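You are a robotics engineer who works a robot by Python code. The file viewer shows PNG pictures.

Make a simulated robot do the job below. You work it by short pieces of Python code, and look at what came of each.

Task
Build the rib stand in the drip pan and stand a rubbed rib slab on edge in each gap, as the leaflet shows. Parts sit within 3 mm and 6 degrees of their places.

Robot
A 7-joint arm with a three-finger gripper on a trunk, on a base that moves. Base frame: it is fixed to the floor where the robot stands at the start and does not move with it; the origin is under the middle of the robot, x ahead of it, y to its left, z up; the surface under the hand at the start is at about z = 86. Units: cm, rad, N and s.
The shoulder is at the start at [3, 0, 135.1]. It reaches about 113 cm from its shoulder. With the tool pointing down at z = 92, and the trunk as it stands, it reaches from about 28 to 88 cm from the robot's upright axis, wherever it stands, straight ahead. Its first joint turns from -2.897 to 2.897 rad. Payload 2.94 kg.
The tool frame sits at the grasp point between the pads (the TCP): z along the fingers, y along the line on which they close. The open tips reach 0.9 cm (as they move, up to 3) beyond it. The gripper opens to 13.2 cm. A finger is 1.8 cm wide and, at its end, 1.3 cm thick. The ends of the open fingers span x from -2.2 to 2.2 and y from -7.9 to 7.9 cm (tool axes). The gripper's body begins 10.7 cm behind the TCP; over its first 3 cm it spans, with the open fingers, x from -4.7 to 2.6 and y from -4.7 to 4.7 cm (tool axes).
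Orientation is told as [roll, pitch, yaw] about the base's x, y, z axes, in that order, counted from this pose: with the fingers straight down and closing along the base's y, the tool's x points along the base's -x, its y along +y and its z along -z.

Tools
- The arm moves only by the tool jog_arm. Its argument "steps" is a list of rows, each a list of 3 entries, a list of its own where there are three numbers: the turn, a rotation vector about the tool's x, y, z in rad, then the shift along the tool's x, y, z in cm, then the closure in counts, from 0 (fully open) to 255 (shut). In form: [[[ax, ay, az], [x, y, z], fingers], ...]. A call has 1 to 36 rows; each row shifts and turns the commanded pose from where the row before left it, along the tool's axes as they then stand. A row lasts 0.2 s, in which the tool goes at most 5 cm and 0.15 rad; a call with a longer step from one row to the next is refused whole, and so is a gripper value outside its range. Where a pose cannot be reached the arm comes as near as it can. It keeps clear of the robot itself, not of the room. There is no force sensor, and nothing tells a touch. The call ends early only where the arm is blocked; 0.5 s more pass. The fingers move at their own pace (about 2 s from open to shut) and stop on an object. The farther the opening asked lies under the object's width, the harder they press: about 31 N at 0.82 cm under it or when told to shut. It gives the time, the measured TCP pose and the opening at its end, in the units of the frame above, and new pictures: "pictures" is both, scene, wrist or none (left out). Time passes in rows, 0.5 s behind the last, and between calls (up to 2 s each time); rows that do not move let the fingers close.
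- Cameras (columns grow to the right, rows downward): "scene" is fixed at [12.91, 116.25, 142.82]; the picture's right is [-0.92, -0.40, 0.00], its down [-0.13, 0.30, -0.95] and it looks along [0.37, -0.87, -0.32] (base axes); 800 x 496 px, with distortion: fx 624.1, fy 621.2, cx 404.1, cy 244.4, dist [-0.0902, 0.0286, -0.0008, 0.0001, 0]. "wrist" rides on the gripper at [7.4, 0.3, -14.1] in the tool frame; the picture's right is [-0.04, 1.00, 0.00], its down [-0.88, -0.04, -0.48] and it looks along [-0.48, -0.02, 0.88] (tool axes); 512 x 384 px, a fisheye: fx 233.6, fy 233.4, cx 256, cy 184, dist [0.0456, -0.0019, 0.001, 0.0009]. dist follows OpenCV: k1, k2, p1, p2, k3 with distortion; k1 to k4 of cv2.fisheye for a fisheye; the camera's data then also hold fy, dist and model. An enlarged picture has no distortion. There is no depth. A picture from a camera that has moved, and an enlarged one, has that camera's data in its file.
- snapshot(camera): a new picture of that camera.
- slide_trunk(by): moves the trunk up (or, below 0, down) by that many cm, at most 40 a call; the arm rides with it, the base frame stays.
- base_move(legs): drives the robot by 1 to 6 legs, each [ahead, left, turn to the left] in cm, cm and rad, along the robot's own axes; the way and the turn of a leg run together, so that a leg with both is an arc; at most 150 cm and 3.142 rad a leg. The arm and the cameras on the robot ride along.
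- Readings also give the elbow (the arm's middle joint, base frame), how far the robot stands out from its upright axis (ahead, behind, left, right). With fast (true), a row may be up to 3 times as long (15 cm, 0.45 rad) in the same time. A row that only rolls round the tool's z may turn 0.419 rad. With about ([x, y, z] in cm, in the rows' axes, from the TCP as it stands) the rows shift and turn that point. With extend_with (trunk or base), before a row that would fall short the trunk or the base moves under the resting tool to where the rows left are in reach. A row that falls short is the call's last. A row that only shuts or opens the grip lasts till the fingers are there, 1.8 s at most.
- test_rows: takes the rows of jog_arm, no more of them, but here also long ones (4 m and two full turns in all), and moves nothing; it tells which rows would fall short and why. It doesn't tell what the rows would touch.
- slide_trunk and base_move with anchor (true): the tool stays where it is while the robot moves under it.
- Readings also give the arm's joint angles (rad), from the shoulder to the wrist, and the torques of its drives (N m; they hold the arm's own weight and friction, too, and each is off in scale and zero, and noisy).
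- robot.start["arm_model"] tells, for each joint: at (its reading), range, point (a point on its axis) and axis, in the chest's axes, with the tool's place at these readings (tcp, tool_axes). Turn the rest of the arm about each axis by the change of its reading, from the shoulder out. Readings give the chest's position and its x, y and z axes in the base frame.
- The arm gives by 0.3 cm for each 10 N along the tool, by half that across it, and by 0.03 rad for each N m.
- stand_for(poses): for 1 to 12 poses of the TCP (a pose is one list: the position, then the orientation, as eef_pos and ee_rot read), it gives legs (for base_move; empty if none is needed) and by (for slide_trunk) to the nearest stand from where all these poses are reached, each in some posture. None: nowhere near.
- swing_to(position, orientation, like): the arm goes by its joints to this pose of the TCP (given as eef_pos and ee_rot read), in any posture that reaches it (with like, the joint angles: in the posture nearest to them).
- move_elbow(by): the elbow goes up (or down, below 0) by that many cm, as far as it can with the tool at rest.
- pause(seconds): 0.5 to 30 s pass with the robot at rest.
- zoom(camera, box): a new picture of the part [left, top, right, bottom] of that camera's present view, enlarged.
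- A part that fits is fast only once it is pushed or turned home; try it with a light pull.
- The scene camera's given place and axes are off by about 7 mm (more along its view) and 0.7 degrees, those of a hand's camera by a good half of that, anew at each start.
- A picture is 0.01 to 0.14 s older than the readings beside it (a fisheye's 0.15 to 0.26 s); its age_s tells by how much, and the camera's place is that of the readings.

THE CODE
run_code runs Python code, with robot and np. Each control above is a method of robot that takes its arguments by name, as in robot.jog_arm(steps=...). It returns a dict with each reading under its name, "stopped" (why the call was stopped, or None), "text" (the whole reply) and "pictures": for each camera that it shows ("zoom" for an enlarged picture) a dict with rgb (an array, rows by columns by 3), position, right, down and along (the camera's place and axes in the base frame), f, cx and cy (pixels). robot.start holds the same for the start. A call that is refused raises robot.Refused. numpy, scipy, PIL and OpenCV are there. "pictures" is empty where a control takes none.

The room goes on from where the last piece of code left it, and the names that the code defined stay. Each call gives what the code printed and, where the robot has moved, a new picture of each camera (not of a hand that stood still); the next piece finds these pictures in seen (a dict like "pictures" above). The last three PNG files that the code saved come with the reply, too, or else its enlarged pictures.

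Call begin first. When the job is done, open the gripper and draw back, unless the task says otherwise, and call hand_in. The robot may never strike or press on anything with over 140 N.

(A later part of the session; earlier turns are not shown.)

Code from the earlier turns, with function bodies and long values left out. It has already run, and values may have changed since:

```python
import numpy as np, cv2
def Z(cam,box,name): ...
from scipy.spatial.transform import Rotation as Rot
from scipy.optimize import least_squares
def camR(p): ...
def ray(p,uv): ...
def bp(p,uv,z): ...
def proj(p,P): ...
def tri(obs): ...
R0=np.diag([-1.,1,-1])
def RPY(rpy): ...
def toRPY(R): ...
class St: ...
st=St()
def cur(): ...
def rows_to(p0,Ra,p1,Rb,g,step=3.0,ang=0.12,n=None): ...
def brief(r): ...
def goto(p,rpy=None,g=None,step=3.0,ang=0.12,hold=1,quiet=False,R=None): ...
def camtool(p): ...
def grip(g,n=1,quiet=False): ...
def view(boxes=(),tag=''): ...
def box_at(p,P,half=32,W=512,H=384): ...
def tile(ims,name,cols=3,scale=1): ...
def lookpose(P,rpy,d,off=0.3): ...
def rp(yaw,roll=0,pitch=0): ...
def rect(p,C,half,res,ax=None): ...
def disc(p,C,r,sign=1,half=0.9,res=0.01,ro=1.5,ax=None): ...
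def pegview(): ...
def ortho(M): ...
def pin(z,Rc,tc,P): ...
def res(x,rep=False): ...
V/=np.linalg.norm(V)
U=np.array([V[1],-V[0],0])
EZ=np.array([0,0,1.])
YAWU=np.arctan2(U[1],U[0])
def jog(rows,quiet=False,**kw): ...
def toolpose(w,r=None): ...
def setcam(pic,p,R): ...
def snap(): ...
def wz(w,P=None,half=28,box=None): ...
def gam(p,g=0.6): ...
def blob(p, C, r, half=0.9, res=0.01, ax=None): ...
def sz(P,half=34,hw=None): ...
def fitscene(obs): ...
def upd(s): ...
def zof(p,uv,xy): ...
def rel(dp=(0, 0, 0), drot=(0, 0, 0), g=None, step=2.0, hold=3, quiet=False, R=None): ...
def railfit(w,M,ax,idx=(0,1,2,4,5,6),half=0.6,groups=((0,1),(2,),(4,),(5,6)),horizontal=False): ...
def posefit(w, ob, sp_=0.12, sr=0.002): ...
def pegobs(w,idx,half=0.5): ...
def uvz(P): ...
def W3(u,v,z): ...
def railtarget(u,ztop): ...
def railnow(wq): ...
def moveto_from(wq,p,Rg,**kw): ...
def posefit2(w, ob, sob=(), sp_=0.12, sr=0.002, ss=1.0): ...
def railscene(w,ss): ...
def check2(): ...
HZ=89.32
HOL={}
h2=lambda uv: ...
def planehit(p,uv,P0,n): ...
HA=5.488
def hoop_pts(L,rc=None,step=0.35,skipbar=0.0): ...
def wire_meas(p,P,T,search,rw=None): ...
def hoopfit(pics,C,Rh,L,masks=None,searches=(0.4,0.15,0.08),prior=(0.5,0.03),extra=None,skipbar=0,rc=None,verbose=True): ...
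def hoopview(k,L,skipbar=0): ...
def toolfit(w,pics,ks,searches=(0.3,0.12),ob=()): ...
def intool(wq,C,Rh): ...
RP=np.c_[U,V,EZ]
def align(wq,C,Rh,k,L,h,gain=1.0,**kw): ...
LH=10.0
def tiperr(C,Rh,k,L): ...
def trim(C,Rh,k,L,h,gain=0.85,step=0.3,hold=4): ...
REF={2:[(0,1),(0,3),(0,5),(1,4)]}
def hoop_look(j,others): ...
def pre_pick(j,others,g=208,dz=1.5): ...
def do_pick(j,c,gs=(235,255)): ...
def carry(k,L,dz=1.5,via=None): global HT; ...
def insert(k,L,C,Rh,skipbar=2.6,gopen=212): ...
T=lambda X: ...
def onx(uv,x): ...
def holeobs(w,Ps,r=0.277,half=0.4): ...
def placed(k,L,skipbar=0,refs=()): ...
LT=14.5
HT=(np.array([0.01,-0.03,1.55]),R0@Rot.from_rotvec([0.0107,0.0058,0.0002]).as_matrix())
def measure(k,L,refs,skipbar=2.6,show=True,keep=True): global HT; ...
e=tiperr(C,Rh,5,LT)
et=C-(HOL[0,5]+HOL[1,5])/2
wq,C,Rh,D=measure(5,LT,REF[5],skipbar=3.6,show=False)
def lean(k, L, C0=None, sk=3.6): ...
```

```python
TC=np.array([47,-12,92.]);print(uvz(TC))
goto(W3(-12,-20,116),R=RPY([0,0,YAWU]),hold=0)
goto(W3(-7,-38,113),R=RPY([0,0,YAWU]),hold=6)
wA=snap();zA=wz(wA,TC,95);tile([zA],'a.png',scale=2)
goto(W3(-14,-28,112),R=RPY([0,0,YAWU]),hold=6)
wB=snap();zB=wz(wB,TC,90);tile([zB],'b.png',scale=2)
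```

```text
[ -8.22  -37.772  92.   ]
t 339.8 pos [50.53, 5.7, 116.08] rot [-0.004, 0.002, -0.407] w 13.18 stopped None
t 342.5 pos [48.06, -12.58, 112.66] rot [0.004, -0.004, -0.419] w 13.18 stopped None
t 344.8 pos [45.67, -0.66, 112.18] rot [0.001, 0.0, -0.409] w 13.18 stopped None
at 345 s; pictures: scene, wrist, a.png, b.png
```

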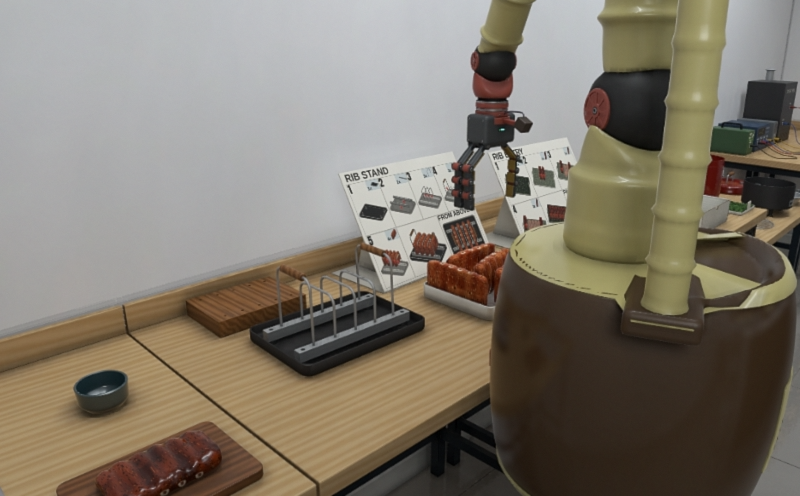

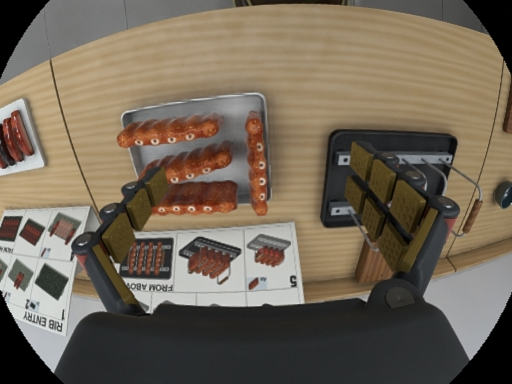

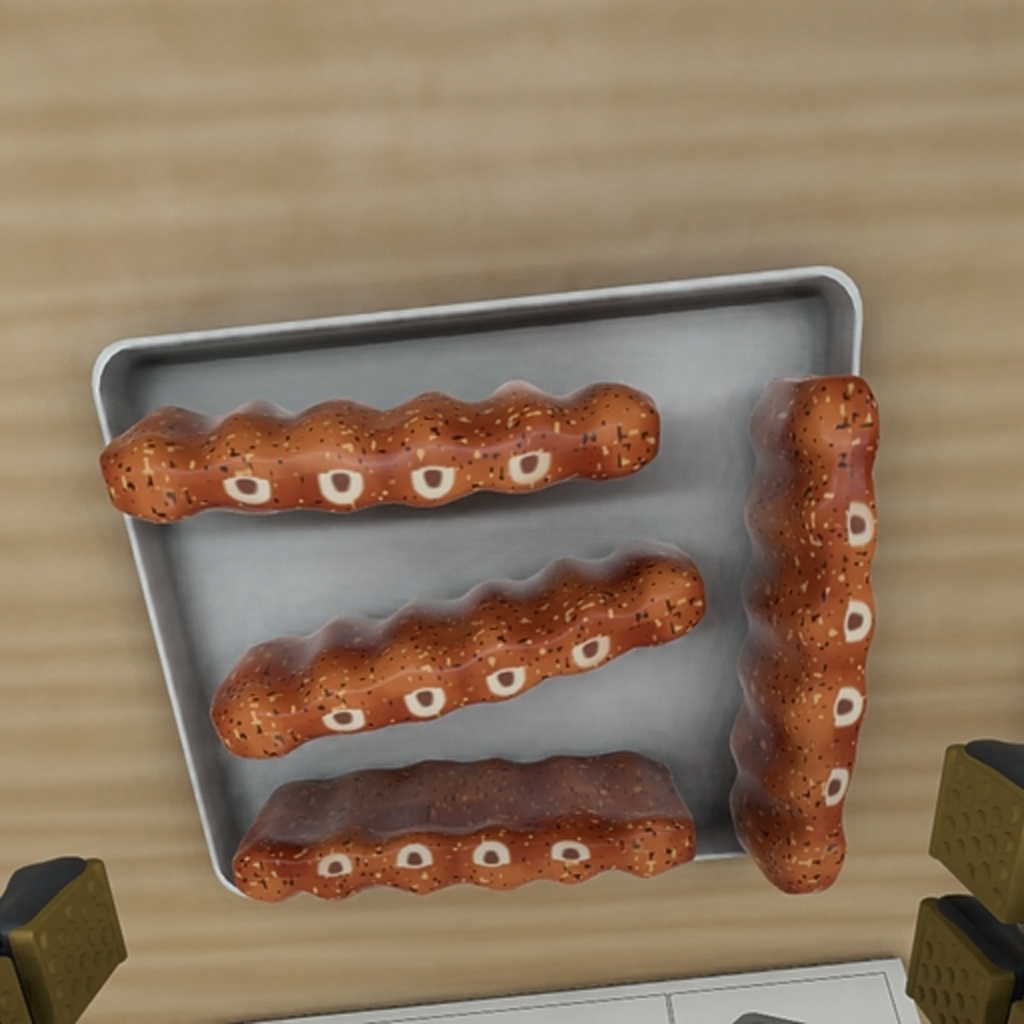

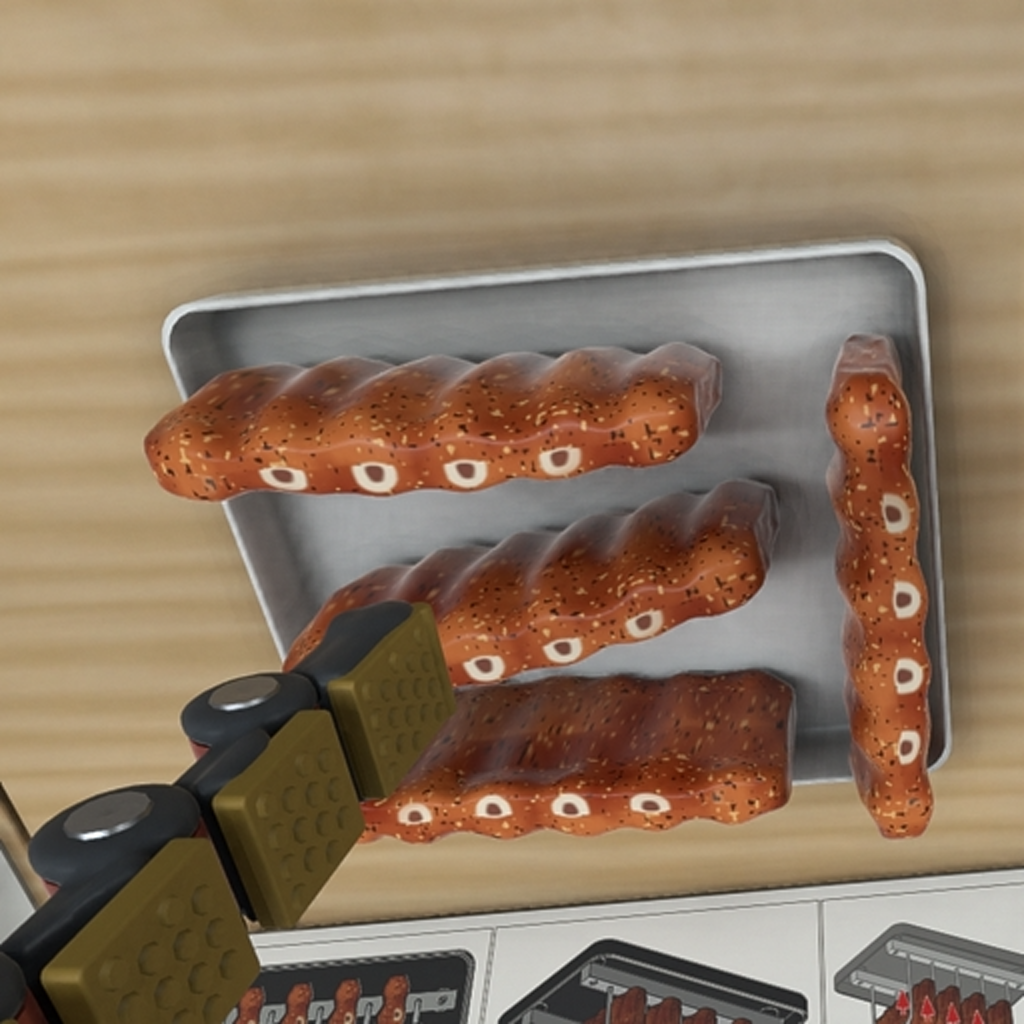

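```python
DA={1:[(247,486),(341,484),(433,479),(529,466)],2:[(344,718),(425,700),(506,680),(591,650)],3:[(335,866),(414,856),(491,854),(571,853)],4:[(859,524),(856,621),(847,706),(836,787)]}
DB={1:[(283,476),(374,476),(465,471),(560,460)],2:[None,(485,666),(563,648),(645,622)],3:[(414,814),(492,808),(570,806),(650,805)],4:[(895,514),(905,600),(907,676),(908,747)]}
DOT={}
for k in DA:
    DOT[k]=[]
    for a,b in zip(DA[k],DB[k]):
        if b is None: X=bp(zA,h2(a),95.6)[0];e=0
        else: X,e=tri([(zA,h2(a)),(zB,h2(b))])
        DOT[k].append(X);print(k,uvz(X),np.round(e,1))
    DOT[k]=np.array(DOT[k])
s=sz(np.mean(DOT[4],0)-[0,0,3],36);im=s['rgb'].copy()
for k in DOT:
    for uv in proj(s,DOT[k]): cv2.drawMarker(im,tuple(int(round(t)) for t in uv),(0,255,0),cv2.MARKER_CROSS,7)
tile([im],'a.png',scale=2)
im,f=rect(zA,W3(-7,-37,95.0),14,0.025,[V,U]);tile([im],'b.png')
```

```text
1 [-12.25  -45.174  95.517] [0.3 0.3]
1 [-12.187 -42.471  95.684] [0.2 0.2]
1 [-12.191 -39.866  95.583] [0. 0.]
1 [-12.379 -37.118  95.478] [0.2 0.2]
2 [ -5.453 -43.27   95.6  ] 0
2 [ -5.853 -40.667  95.457] [0.1 0.1]
2 [ -6.365 -38.088  95.45 ] [0.1 0.1]
2 [ -7.138 -35.41   95.402] [0. 0.]
3 [ -0.293 -44.275  95.429] [0.2 0.2]
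3 [ -0.583 -41.496  95.623] [0.3 0.3]
3 [ -0.48  -38.886  95.522] [0.2 0.2]
3 [ -0.384 -36.169  95.512] [0. 0.]
4 [-10.374 -27.547  95.488] [0.4 0.4]
4 [ -7.618 -27.326  95.529] [0.3 0.3]
4 [ -5.02  -27.333  95.601] [0.3 0.3]
4 [ -2.286 -27.358  95.469] [0. 0.]
at 345 s; pictures: a.png, b.png
```

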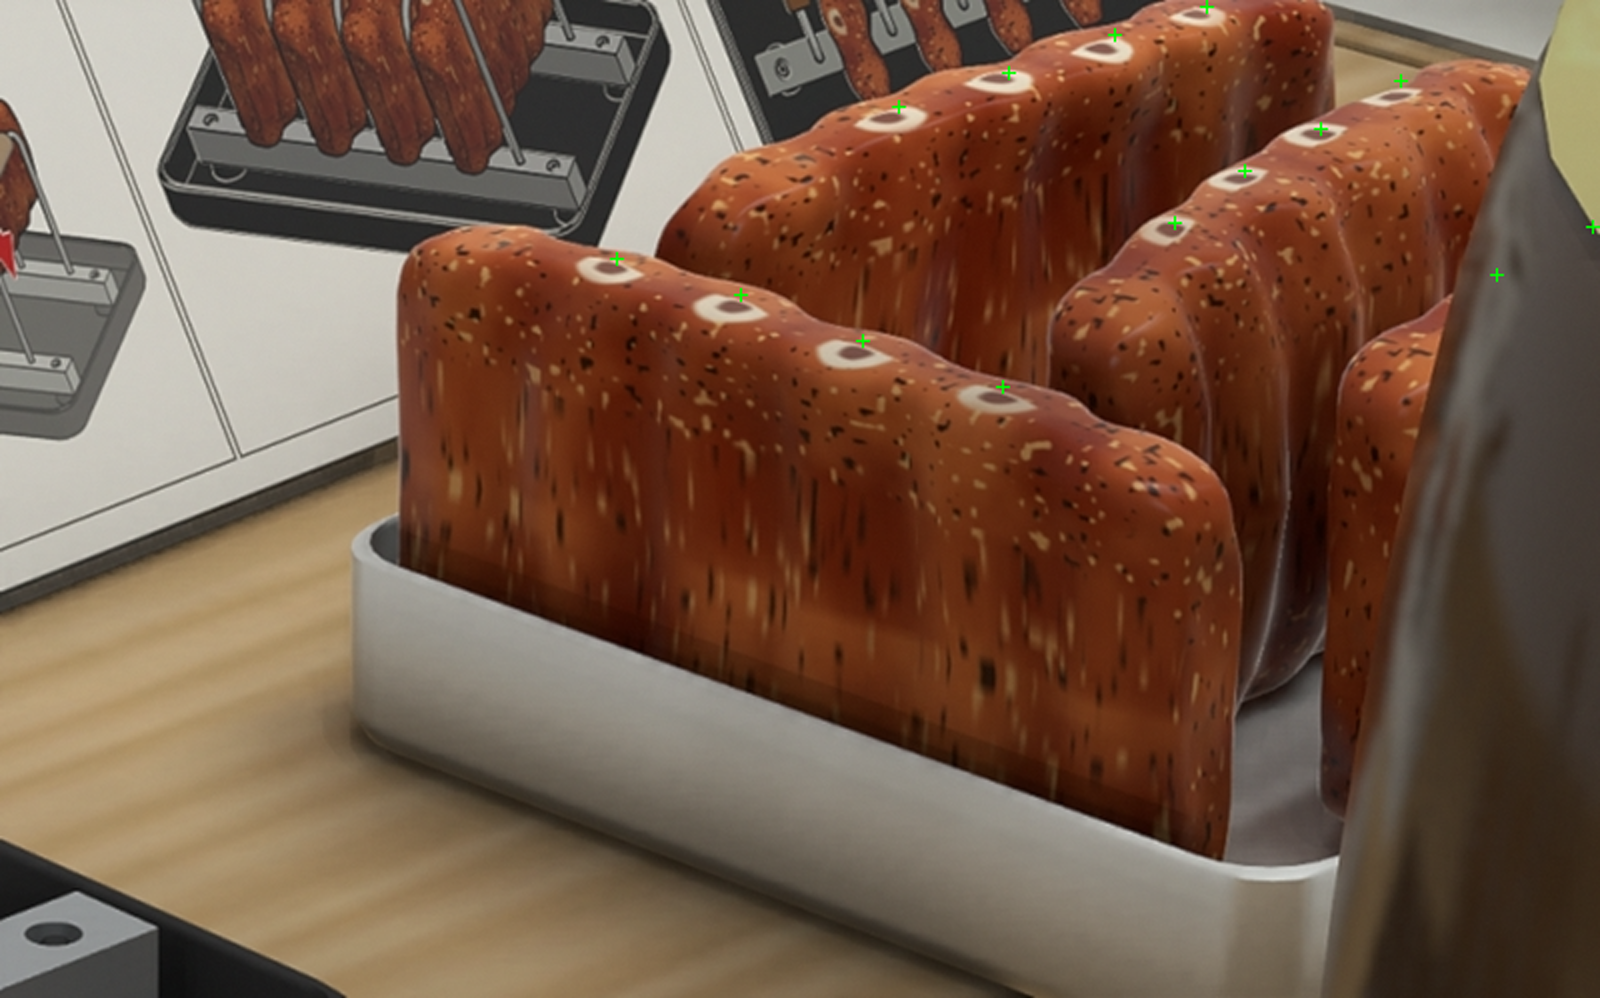

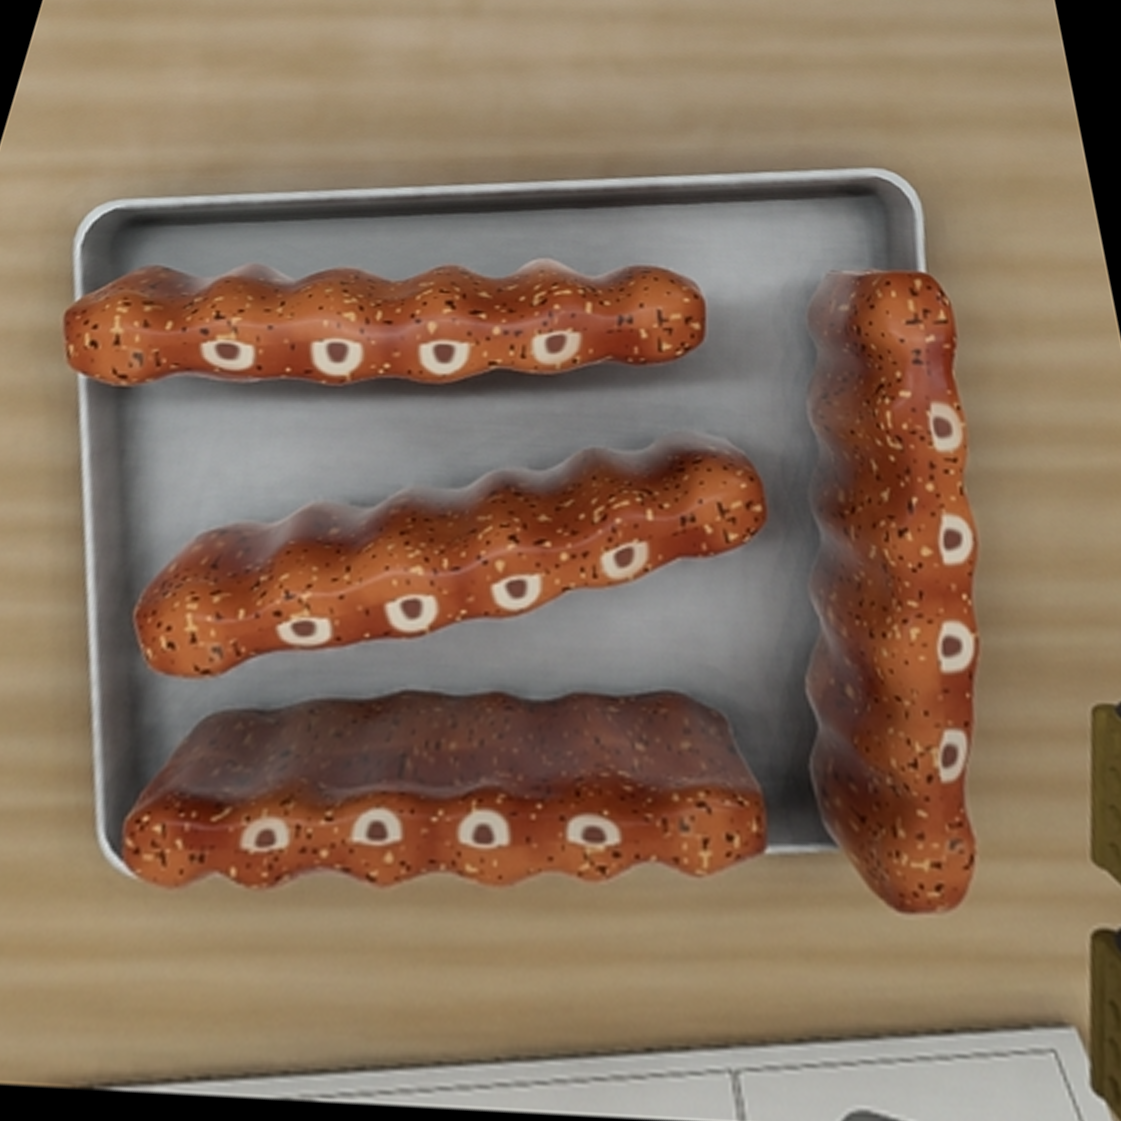

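```python
goto(W3(1,-27.9,110),R=RPY([0,0,YAWU]),hold=6)
wC=snap();zC=wz(wC,W3(-6,-27.9,95),72)
print(uvz(wC['position']))
im,f=rect(zC,W3(-6,-27.9,94.5),(3,9.5),0.02,[V,U])
zL=wz(wC,W3(14,-45,90),50)
tile([zC],'a.png',scale=1.5);tile([im],'b.png');tile([zL['rgb'][::-1,::-1]],'c.png',scale=2)
```

```text
t 347.3 pos [59.25, -6.54, 110.07] rot [0.001, 0.0, -0.409] w 13.18 stopped None
[ -6.197 -27.786 123.978]
at 347 s; pictures: scene, wrist, a.png, b.png, c.png
```

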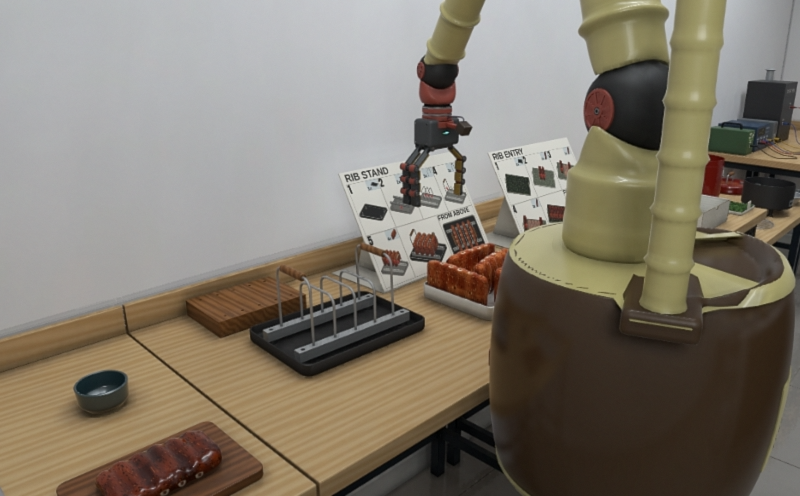

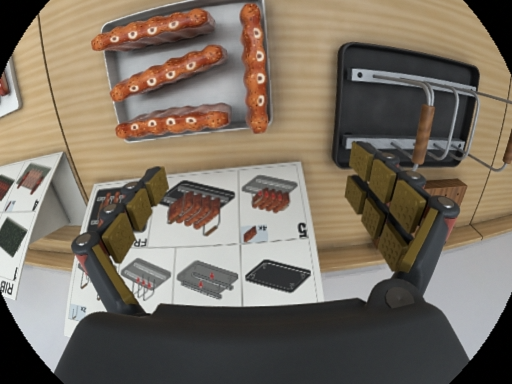

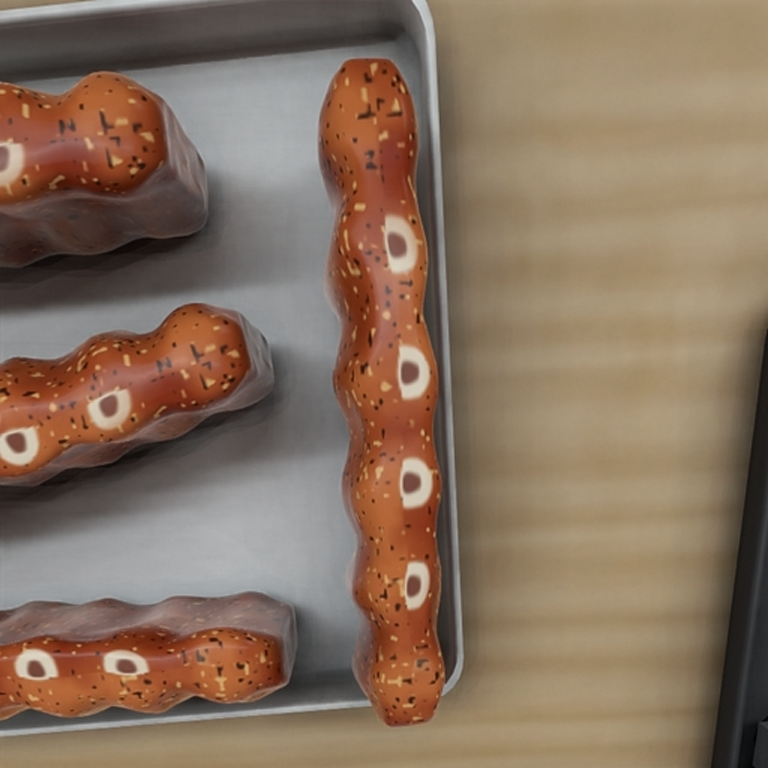

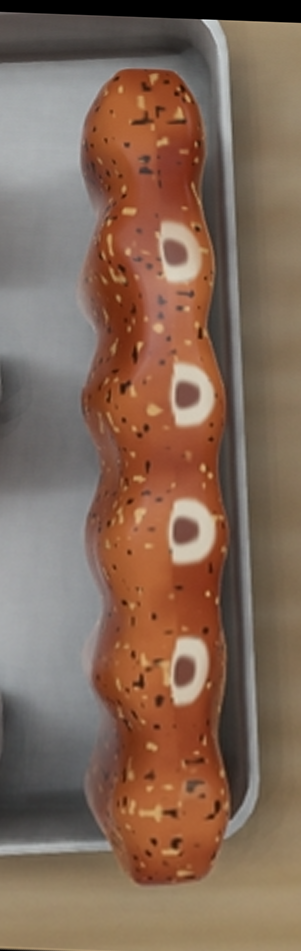

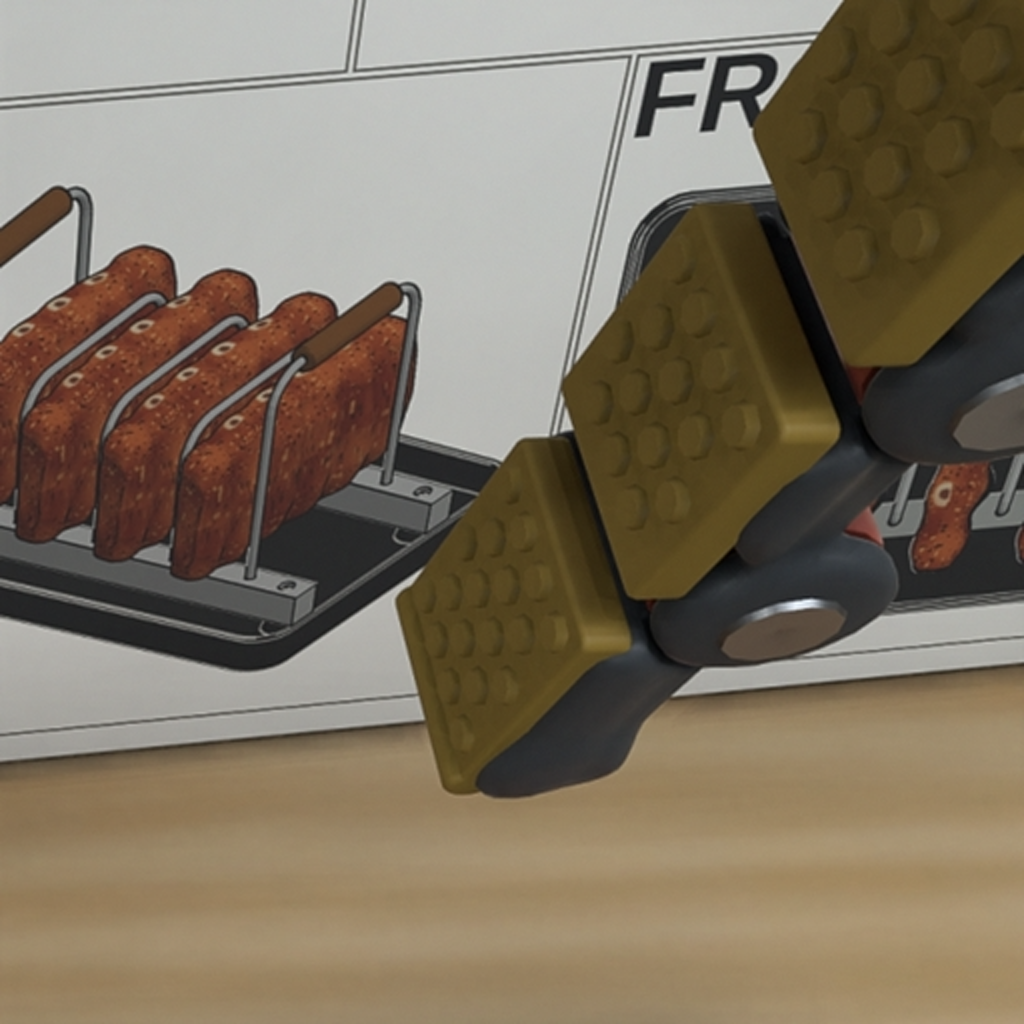

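```python
SL=16.3
C4=W3(-5.96,-27.85,95.45);Y4=YAWU+0.02
def hd(y): return np.array([np.cos(y),np.sin(y),0])
G=C4-hd(Y4)*(SL/2-2.5)
goto([G[0],G[1],101],R=RPY([0,0,Y4]),g=172,hold=5)
w=snap();z=wz(w,G+hd(Y4)*2,80)
im,f=rect(z,G+hd(Y4)*4-[0,0,1],(3,8),0.02,[np.cross(EZ,hd(Y4)),hd(Y4)])
print(uvz(w['tp']),uvz(G))
tile([cv2.resize(z['rgb'],(801,801)),im],'a.png',2)
```

```text
t 350.0 pos [47.79, -1.85, 100.89] rot [-0.001, 0.007, -0.394] w 4.32 stopped None
[-11.464 -28.018 100.864] [-11.609 -27.963  95.45 ]
at 350 s; pictures: scene, wrist, a.png
```

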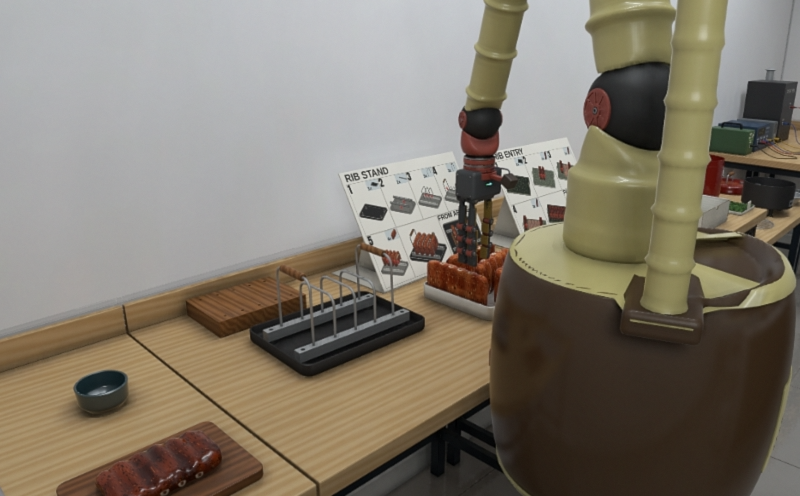

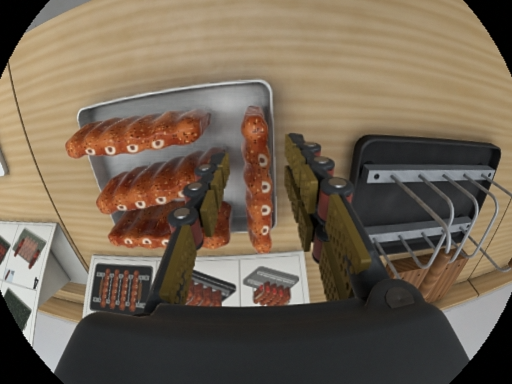

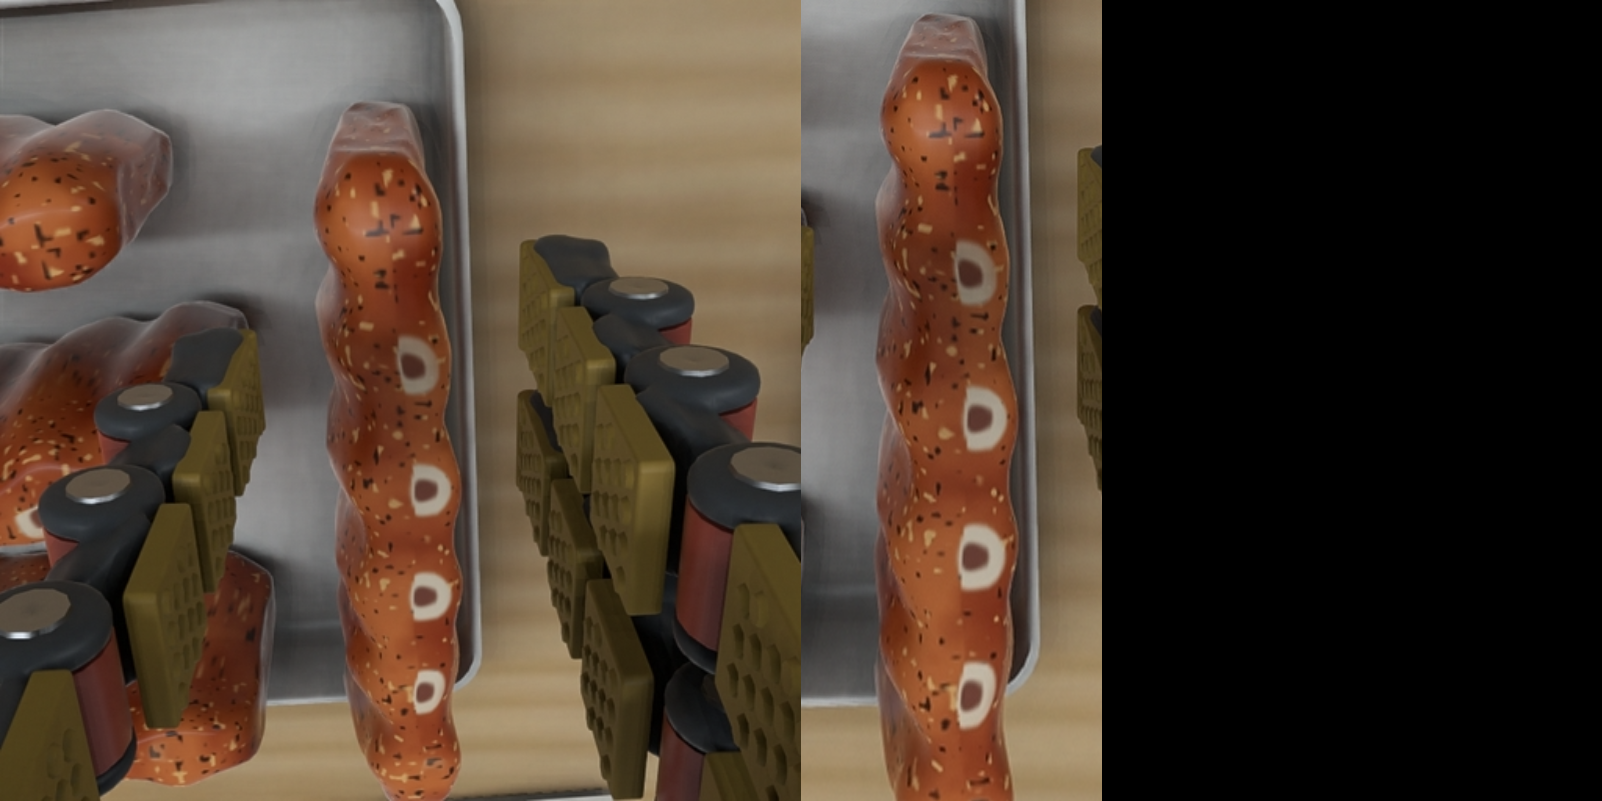

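```python
DM=np.array([[-4.37,.53,0],[-1.58,.68,.05],[1.01,.59,.12],[3.74,.52,0]])
def RZ(y): return Rot.from_euler('z',y).as_matrix()
def dot(p,P,half=0.9):
    res=0.02;im,f=rect(p,P,half+0.8,res);g=cv2.GaussianBlur(im.astype(np.float32),(0,0),1.0)
    wh=g[...,2]/(g[...,0]+8)*np.clip(g[...,1]/np.percentile(g[...,1],97),0,1)
    n=30;yy,xx=np.mgrid[-n:n+1,-n:n+1];rr=np.hypot(xx,yy)*res
    ring=((rr>0.29)&(rr<0.45)).astype(np.float32);core=(rr<0.17).astype(np.float32)
    sc=cv2.filter2D(wh,-1,ring/ring.sum())-0.6*cv2.filter2D(wh,-1,core/core.sum())
    b=40;sc[:b]=-9;sc[-b:]=-9;sc[:,:b]=-9;sc[:,-b:]=-9
    j,i=np.unravel_index(sc.argmax(),sc.shape)
    sub=g[j-22:j+23,i-22:i+23,1];lo=np.median(sub[19:26,19:26]);hi=np.percentile(sub,85)
    nl,lab=cv2.connectedComponents((sub<(lo+hi)/2).astype(np.uint8),connectivity=4);mk=lab==lab[22,22]
    ok=lab[22,22]>0 and not(mk[0].any() or mk[-1].any() or mk[:,0].any() or mk[:,-1].any())
    if ok: y,x_=np.nonzero(mk);ij=(i-22+x_.mean(),j-22+y.mean())
    else: ij=(i,j)
    Pw=f(ij);vis=im.copy();cv2.drawMarker(vis,(int(round(ij[0])),int(round(ij[1]))),(0,255,0) if ok else (0,0,255),cv2.MARKER_CROSS,9)
    return proj(p,Pw)[0],ok,vis,Pw,float(sc.max())
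def slabfit(pics,C,Rs,half=0.9,prior=(0.5,0.5,0.15,0.02,0.03,0.05),name='d.png'):
    ob=[];vis=[]
    for p in pics:
        for i,Q in enumerate(DM):
            uv=proj(p,C+Rs@Q)[0]
            if uv.min()<8 or uv[0]>p['rgb'].shape[1]-8 or uv[1]>p['rgb'].shape[0]-8: continue
            d=dot(p,C+Rs@Q,half);vis.append(d[2])
            if d[1]: ob.append((p,d[0],i,np.linalg.norm(C-p['position'])/p['f']))
    un=lambda x:(C+Rs@x[:3],Rs@Rot.from_rotvec(x[3:]).as_matrix())
    def f(x):
        c,r=un(x);return np.r_[np.concatenate([(proj(p,c+r@DM[i])[0]-uv)*s/0.03 for p,uv,i,s in ob]),x/np.array(prior)]
    so=least_squares(f,np.zeros(6));c,r=un(so.x)
    print('slab',uvz(c),'rot',Rot.from_matrix(RP.T@r).as_rotvec()*1000,'n',len(ob),'res cm',np.round(so.fun[:-6]*0.03,2))
    tile(vis,name,8);return c,r,ob
c4,r4,ob=slabfit([zC,z],C4,RZ(Y4))
moveto_from(w,np.r_[G[:2],96.1],RPY([0,0,Y4]),step=1.2,hold=3)
grip(192,2);grip(255,5)
w=snap();z=wz(w,G+hd(Y4)*3,75);c4,r4,ob=slabfit([z],c4,r4,prior=(0.5,0.5,0.05,0.02,0.005,0.05))
print('in tool',w['tR'].T@(c4-w['tp']),Rot.from_matrix(R0.T@w['tR'].T@r4).as_rotvec()*1000)
z_before=z;s0=sz(C4-[0,0,3],36);print(st.r['joint torques'])
rel([0,0,1.5],step=0.3,hold=5);print(st.r['joint torques'])
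w=snap();z=wz(w,G+hd(Y4)*3+[0,0,1.5],75);s1=sz(C4-[0,0,3],36)
tile([s0,s1],'a.png',2);tile([z_before,z],'b.png',2)
```

```text
slab [ -5.97  -27.91   95.063] rot [ -5.358 -14.898  23.233] n 8 res cm [-0.08  0.06 -0.09  0.03 -0.08 -0.06 -0.07 -0.08  0.11  0.02  0.08  0.03  0.08  0.02  0.08  0.01]
t 351.6 pos [47.88, -1.73, 96.31] rot [-0.002, -0.006, -0.396] w 4.32 stopped None
t 352.5 pos [47.89, -1.7, 96.26] rot [-0.002, -0.004, -0.396] w 3.33 stopped None
t 354.5 pos [47.85, -1.74, 96.29] rot [0.0, -0.001, -0.395] w 2.59 stopped None
slab [ -5.78  -27.981  95.083] rot [ -4.509 -16.845  21.84 ] n 4 res cm [ 0.01  0.   -0.01  0.01  0.   -0.01  0.   -0.02]
in tool [-5.672 -0.13   1.224] [ -3.714 -15.443   3.662]
[0.91, -31.89, -11.0, -6.76, -0.29, -0.06, -0.14]
t 356.6 pos [47.84, -1.67, 97.68] rot [0.001, -0.008, -0.395] w 2.59 stopped None
[-0.75, -33.03, -12.87, -7.67, -0.29, -0.14, -0.22]
at 357 s; pictures: scene, wrist, d.png, a.png, b.png
```

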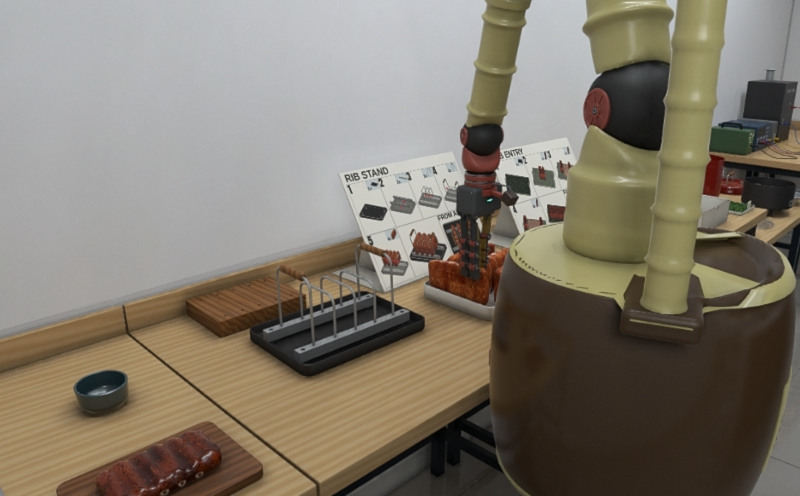

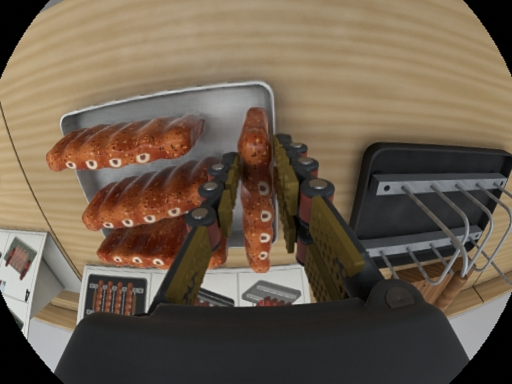

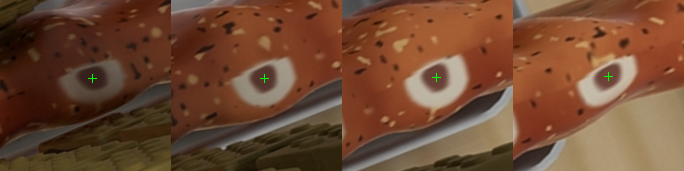

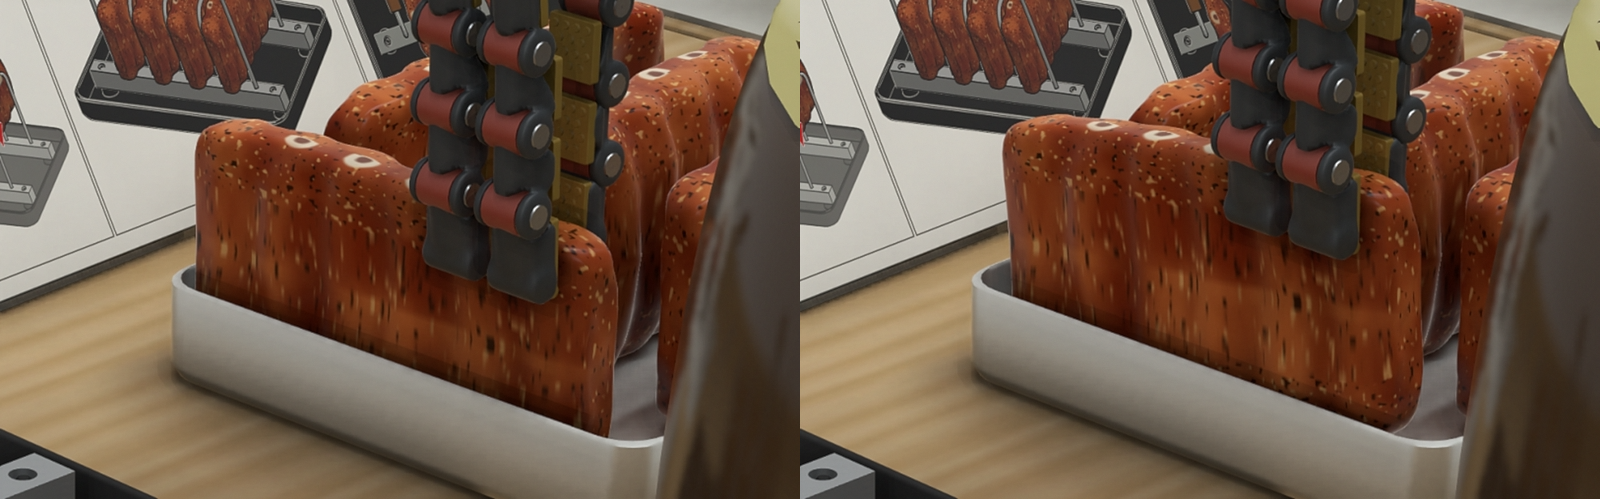

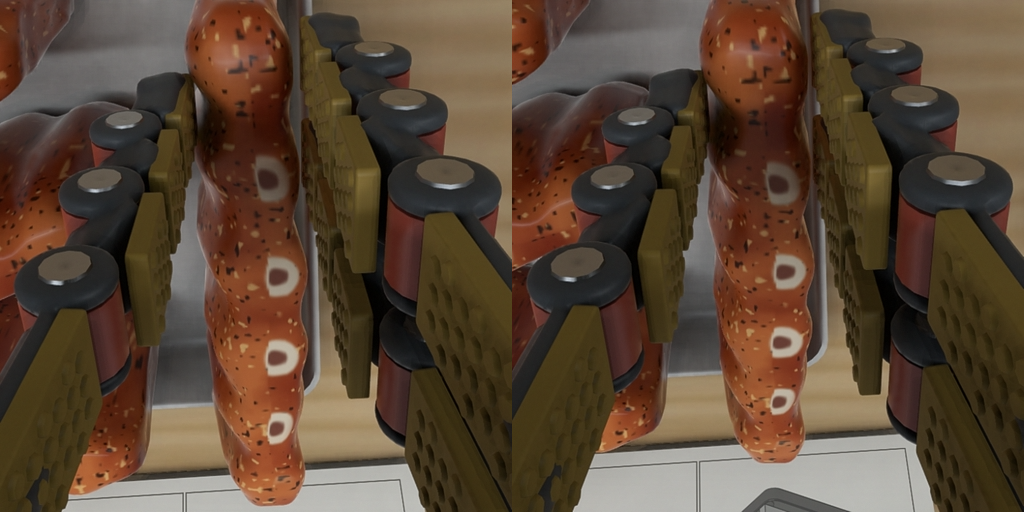

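```python
rel([0,0,-1.5],step=0.3,hold=3)
grip(215,2);grip(200,2);grip(180,3)
w=snap();z=wz(w,G+hd(Y4)*3,75);c4b,r4b,ob=slabfit([z],c4,r4,prior=(0.5,0.5,0.05,0.005,0.005,0.05))
print('in tool',w['tR'].T@(c4b-w['tp']),Rot.from_matrix(R0.T@w['tR'].T@r4b).as_rotvec()*1000)
s0=sz(C4-[0,0,3],36);tile([s0,z],'a.png',2)
```

```text
t 358.3 pos [47.8, -1.7, 96.39] rot [-0.001, -0.011, -0.397] w 2.59 stopped None
t 359.2 pos [47.76, -1.73, 96.36] rot [0.0, -0.011, -0.395] w 2.59 stopped None
t 360.2 pos [47.68, -1.62, 96.18] rot [0.0, -0.009, -0.395] w 2.84 stopped None
t 361.4 pos [47.86, -1.69, 96.35] rot [-0.001, -0.007, -0.393] w 3.85 stopped None
slab [ -5.88  -28.081  95.085] rot [ -4.281 -17.749  -9.727] n 4 res cm [ 0.   -0.01 -0.01  0.01 -0.    0.    0.01 -0.01]
in tool [-5.648 -0.175  1.23 ] [ -4.567 -10.641 -28.187]
at 361 s; pictures: scene, wrist, d.png, a.png
```

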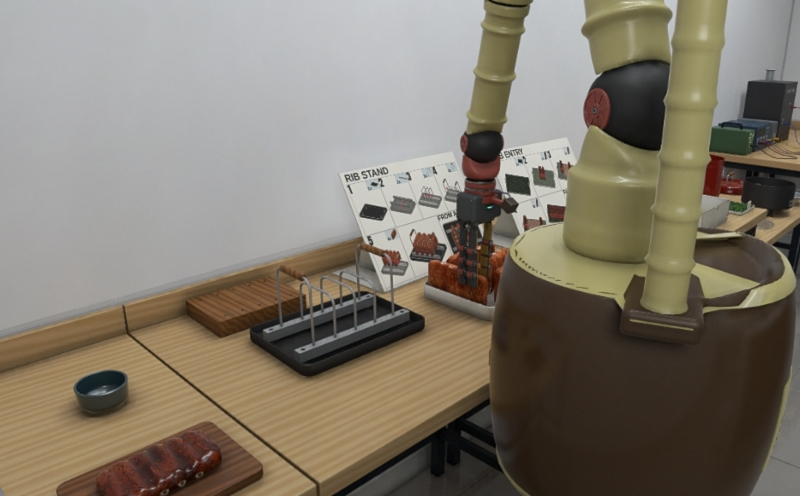

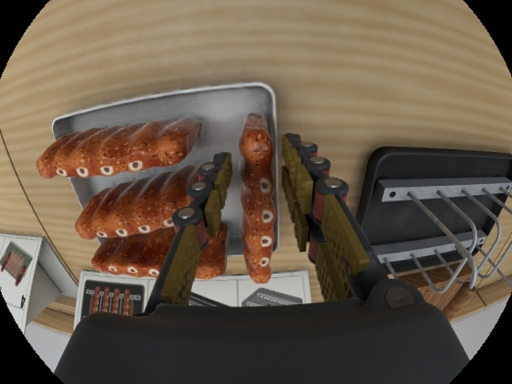

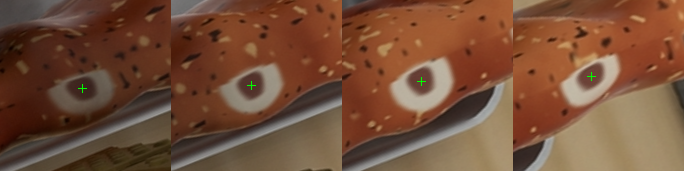

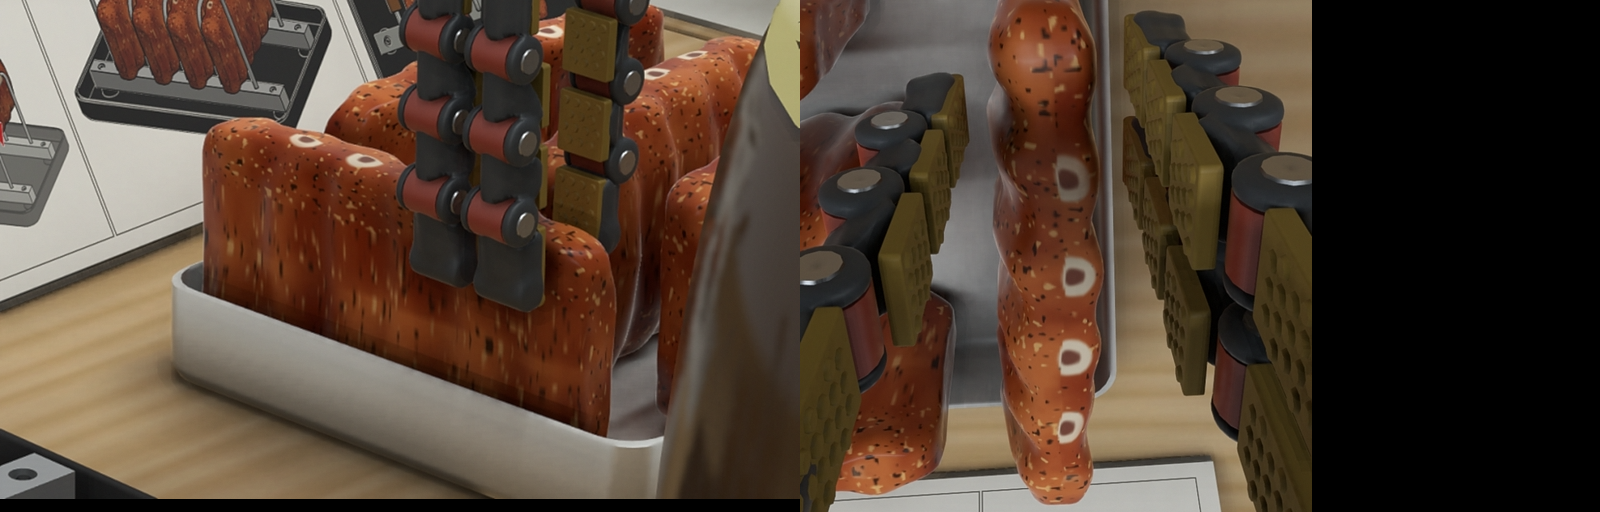

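```python
rel([0,0,-3.0],[0,0,-0.015],step=0.8,hold=3)
grip(195,2);grip(255,5)
def inhand(Cg,Rg_,prior=(0.5,0.5,0.3,0.005,0.1,0.05)):
    w=snap();z=wz(w,Cg-Rg_[:,0]*2.5,75);c,r,ob=slabfit([z],Cg,Rg_,prior=prior)
    ct=w['tR'].T@(c-w['tp']);rt=w['tR'].T@r
    print('in tool',ct,Rot.from_matrix(R0.T@rt).as_rotvec()*1000);return w,z,c,r,(ct,rt)
w,z0,c4,r4,IH=inhand(c4b,r4b,prior=(0.5,0.5,0.05,0.005,0.005,0.05))
s0=sz(C4-[0,0,3],36);print(st.r['joint torques'])
rel([0,0,1.5],step=0.3,hold=5);print(st.r['joint torques'])
s1=sz(C4-[0,0,3],36)
w,z1,c,r,IH=inhand(c4+[0,0,1.2],r4)
tile([s0,s1],'a.png',2);tile([z0,z1],'b.png',2)
```

```text
t 362.9 pos [47.82, -1.61, 93.18] rot [0.003, -0.004, -0.403] w 3.85 stopped None
t 363.9 pos [47.83, -1.64, 93.32] rot [0.001, -0.004, -0.411] w 3.01 stopped None
t 365.9 pos [47.78, -1.67, 93.35] rot [-0.003, -0.01, -0.412] w 2.66 stopped None
slab [ -5.757 -28.071  95.108] rot [ -4.239 -20.139  -6.71 ] n 4 res cm [ 0.01  0.01 -0.01  0.01 -0.   -0.    0.   -0.02]
in tool [-5.863 -0.157 -1.788] [ -1.449 -10.734  -7.99 ]
[0.35, -32.7, -11.35, -5.93, -0.22, -0.31, -0.09]
t 368.0 pos [47.72, -1.74, 94.74] rot [-0.003, -0.008, -0.412] w 2.63 stopped None
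[0.66, -33.67, -12.58, -6.61, -0.09, -0.25, -0.13]
slab [ -5.442 -28.344  96.218] rot [ -3.695 118.978 -21.923] n 4 res cm [ 0.   -0.01 -0.01  0.01  0.    0.01  0.   -0.01]
in tool [-6.181 -0.356 -1.434] [ -1.099 126.485 -22.949]
at 368 s; pictures: scene, wrist, d.png, a.png, b.png
```

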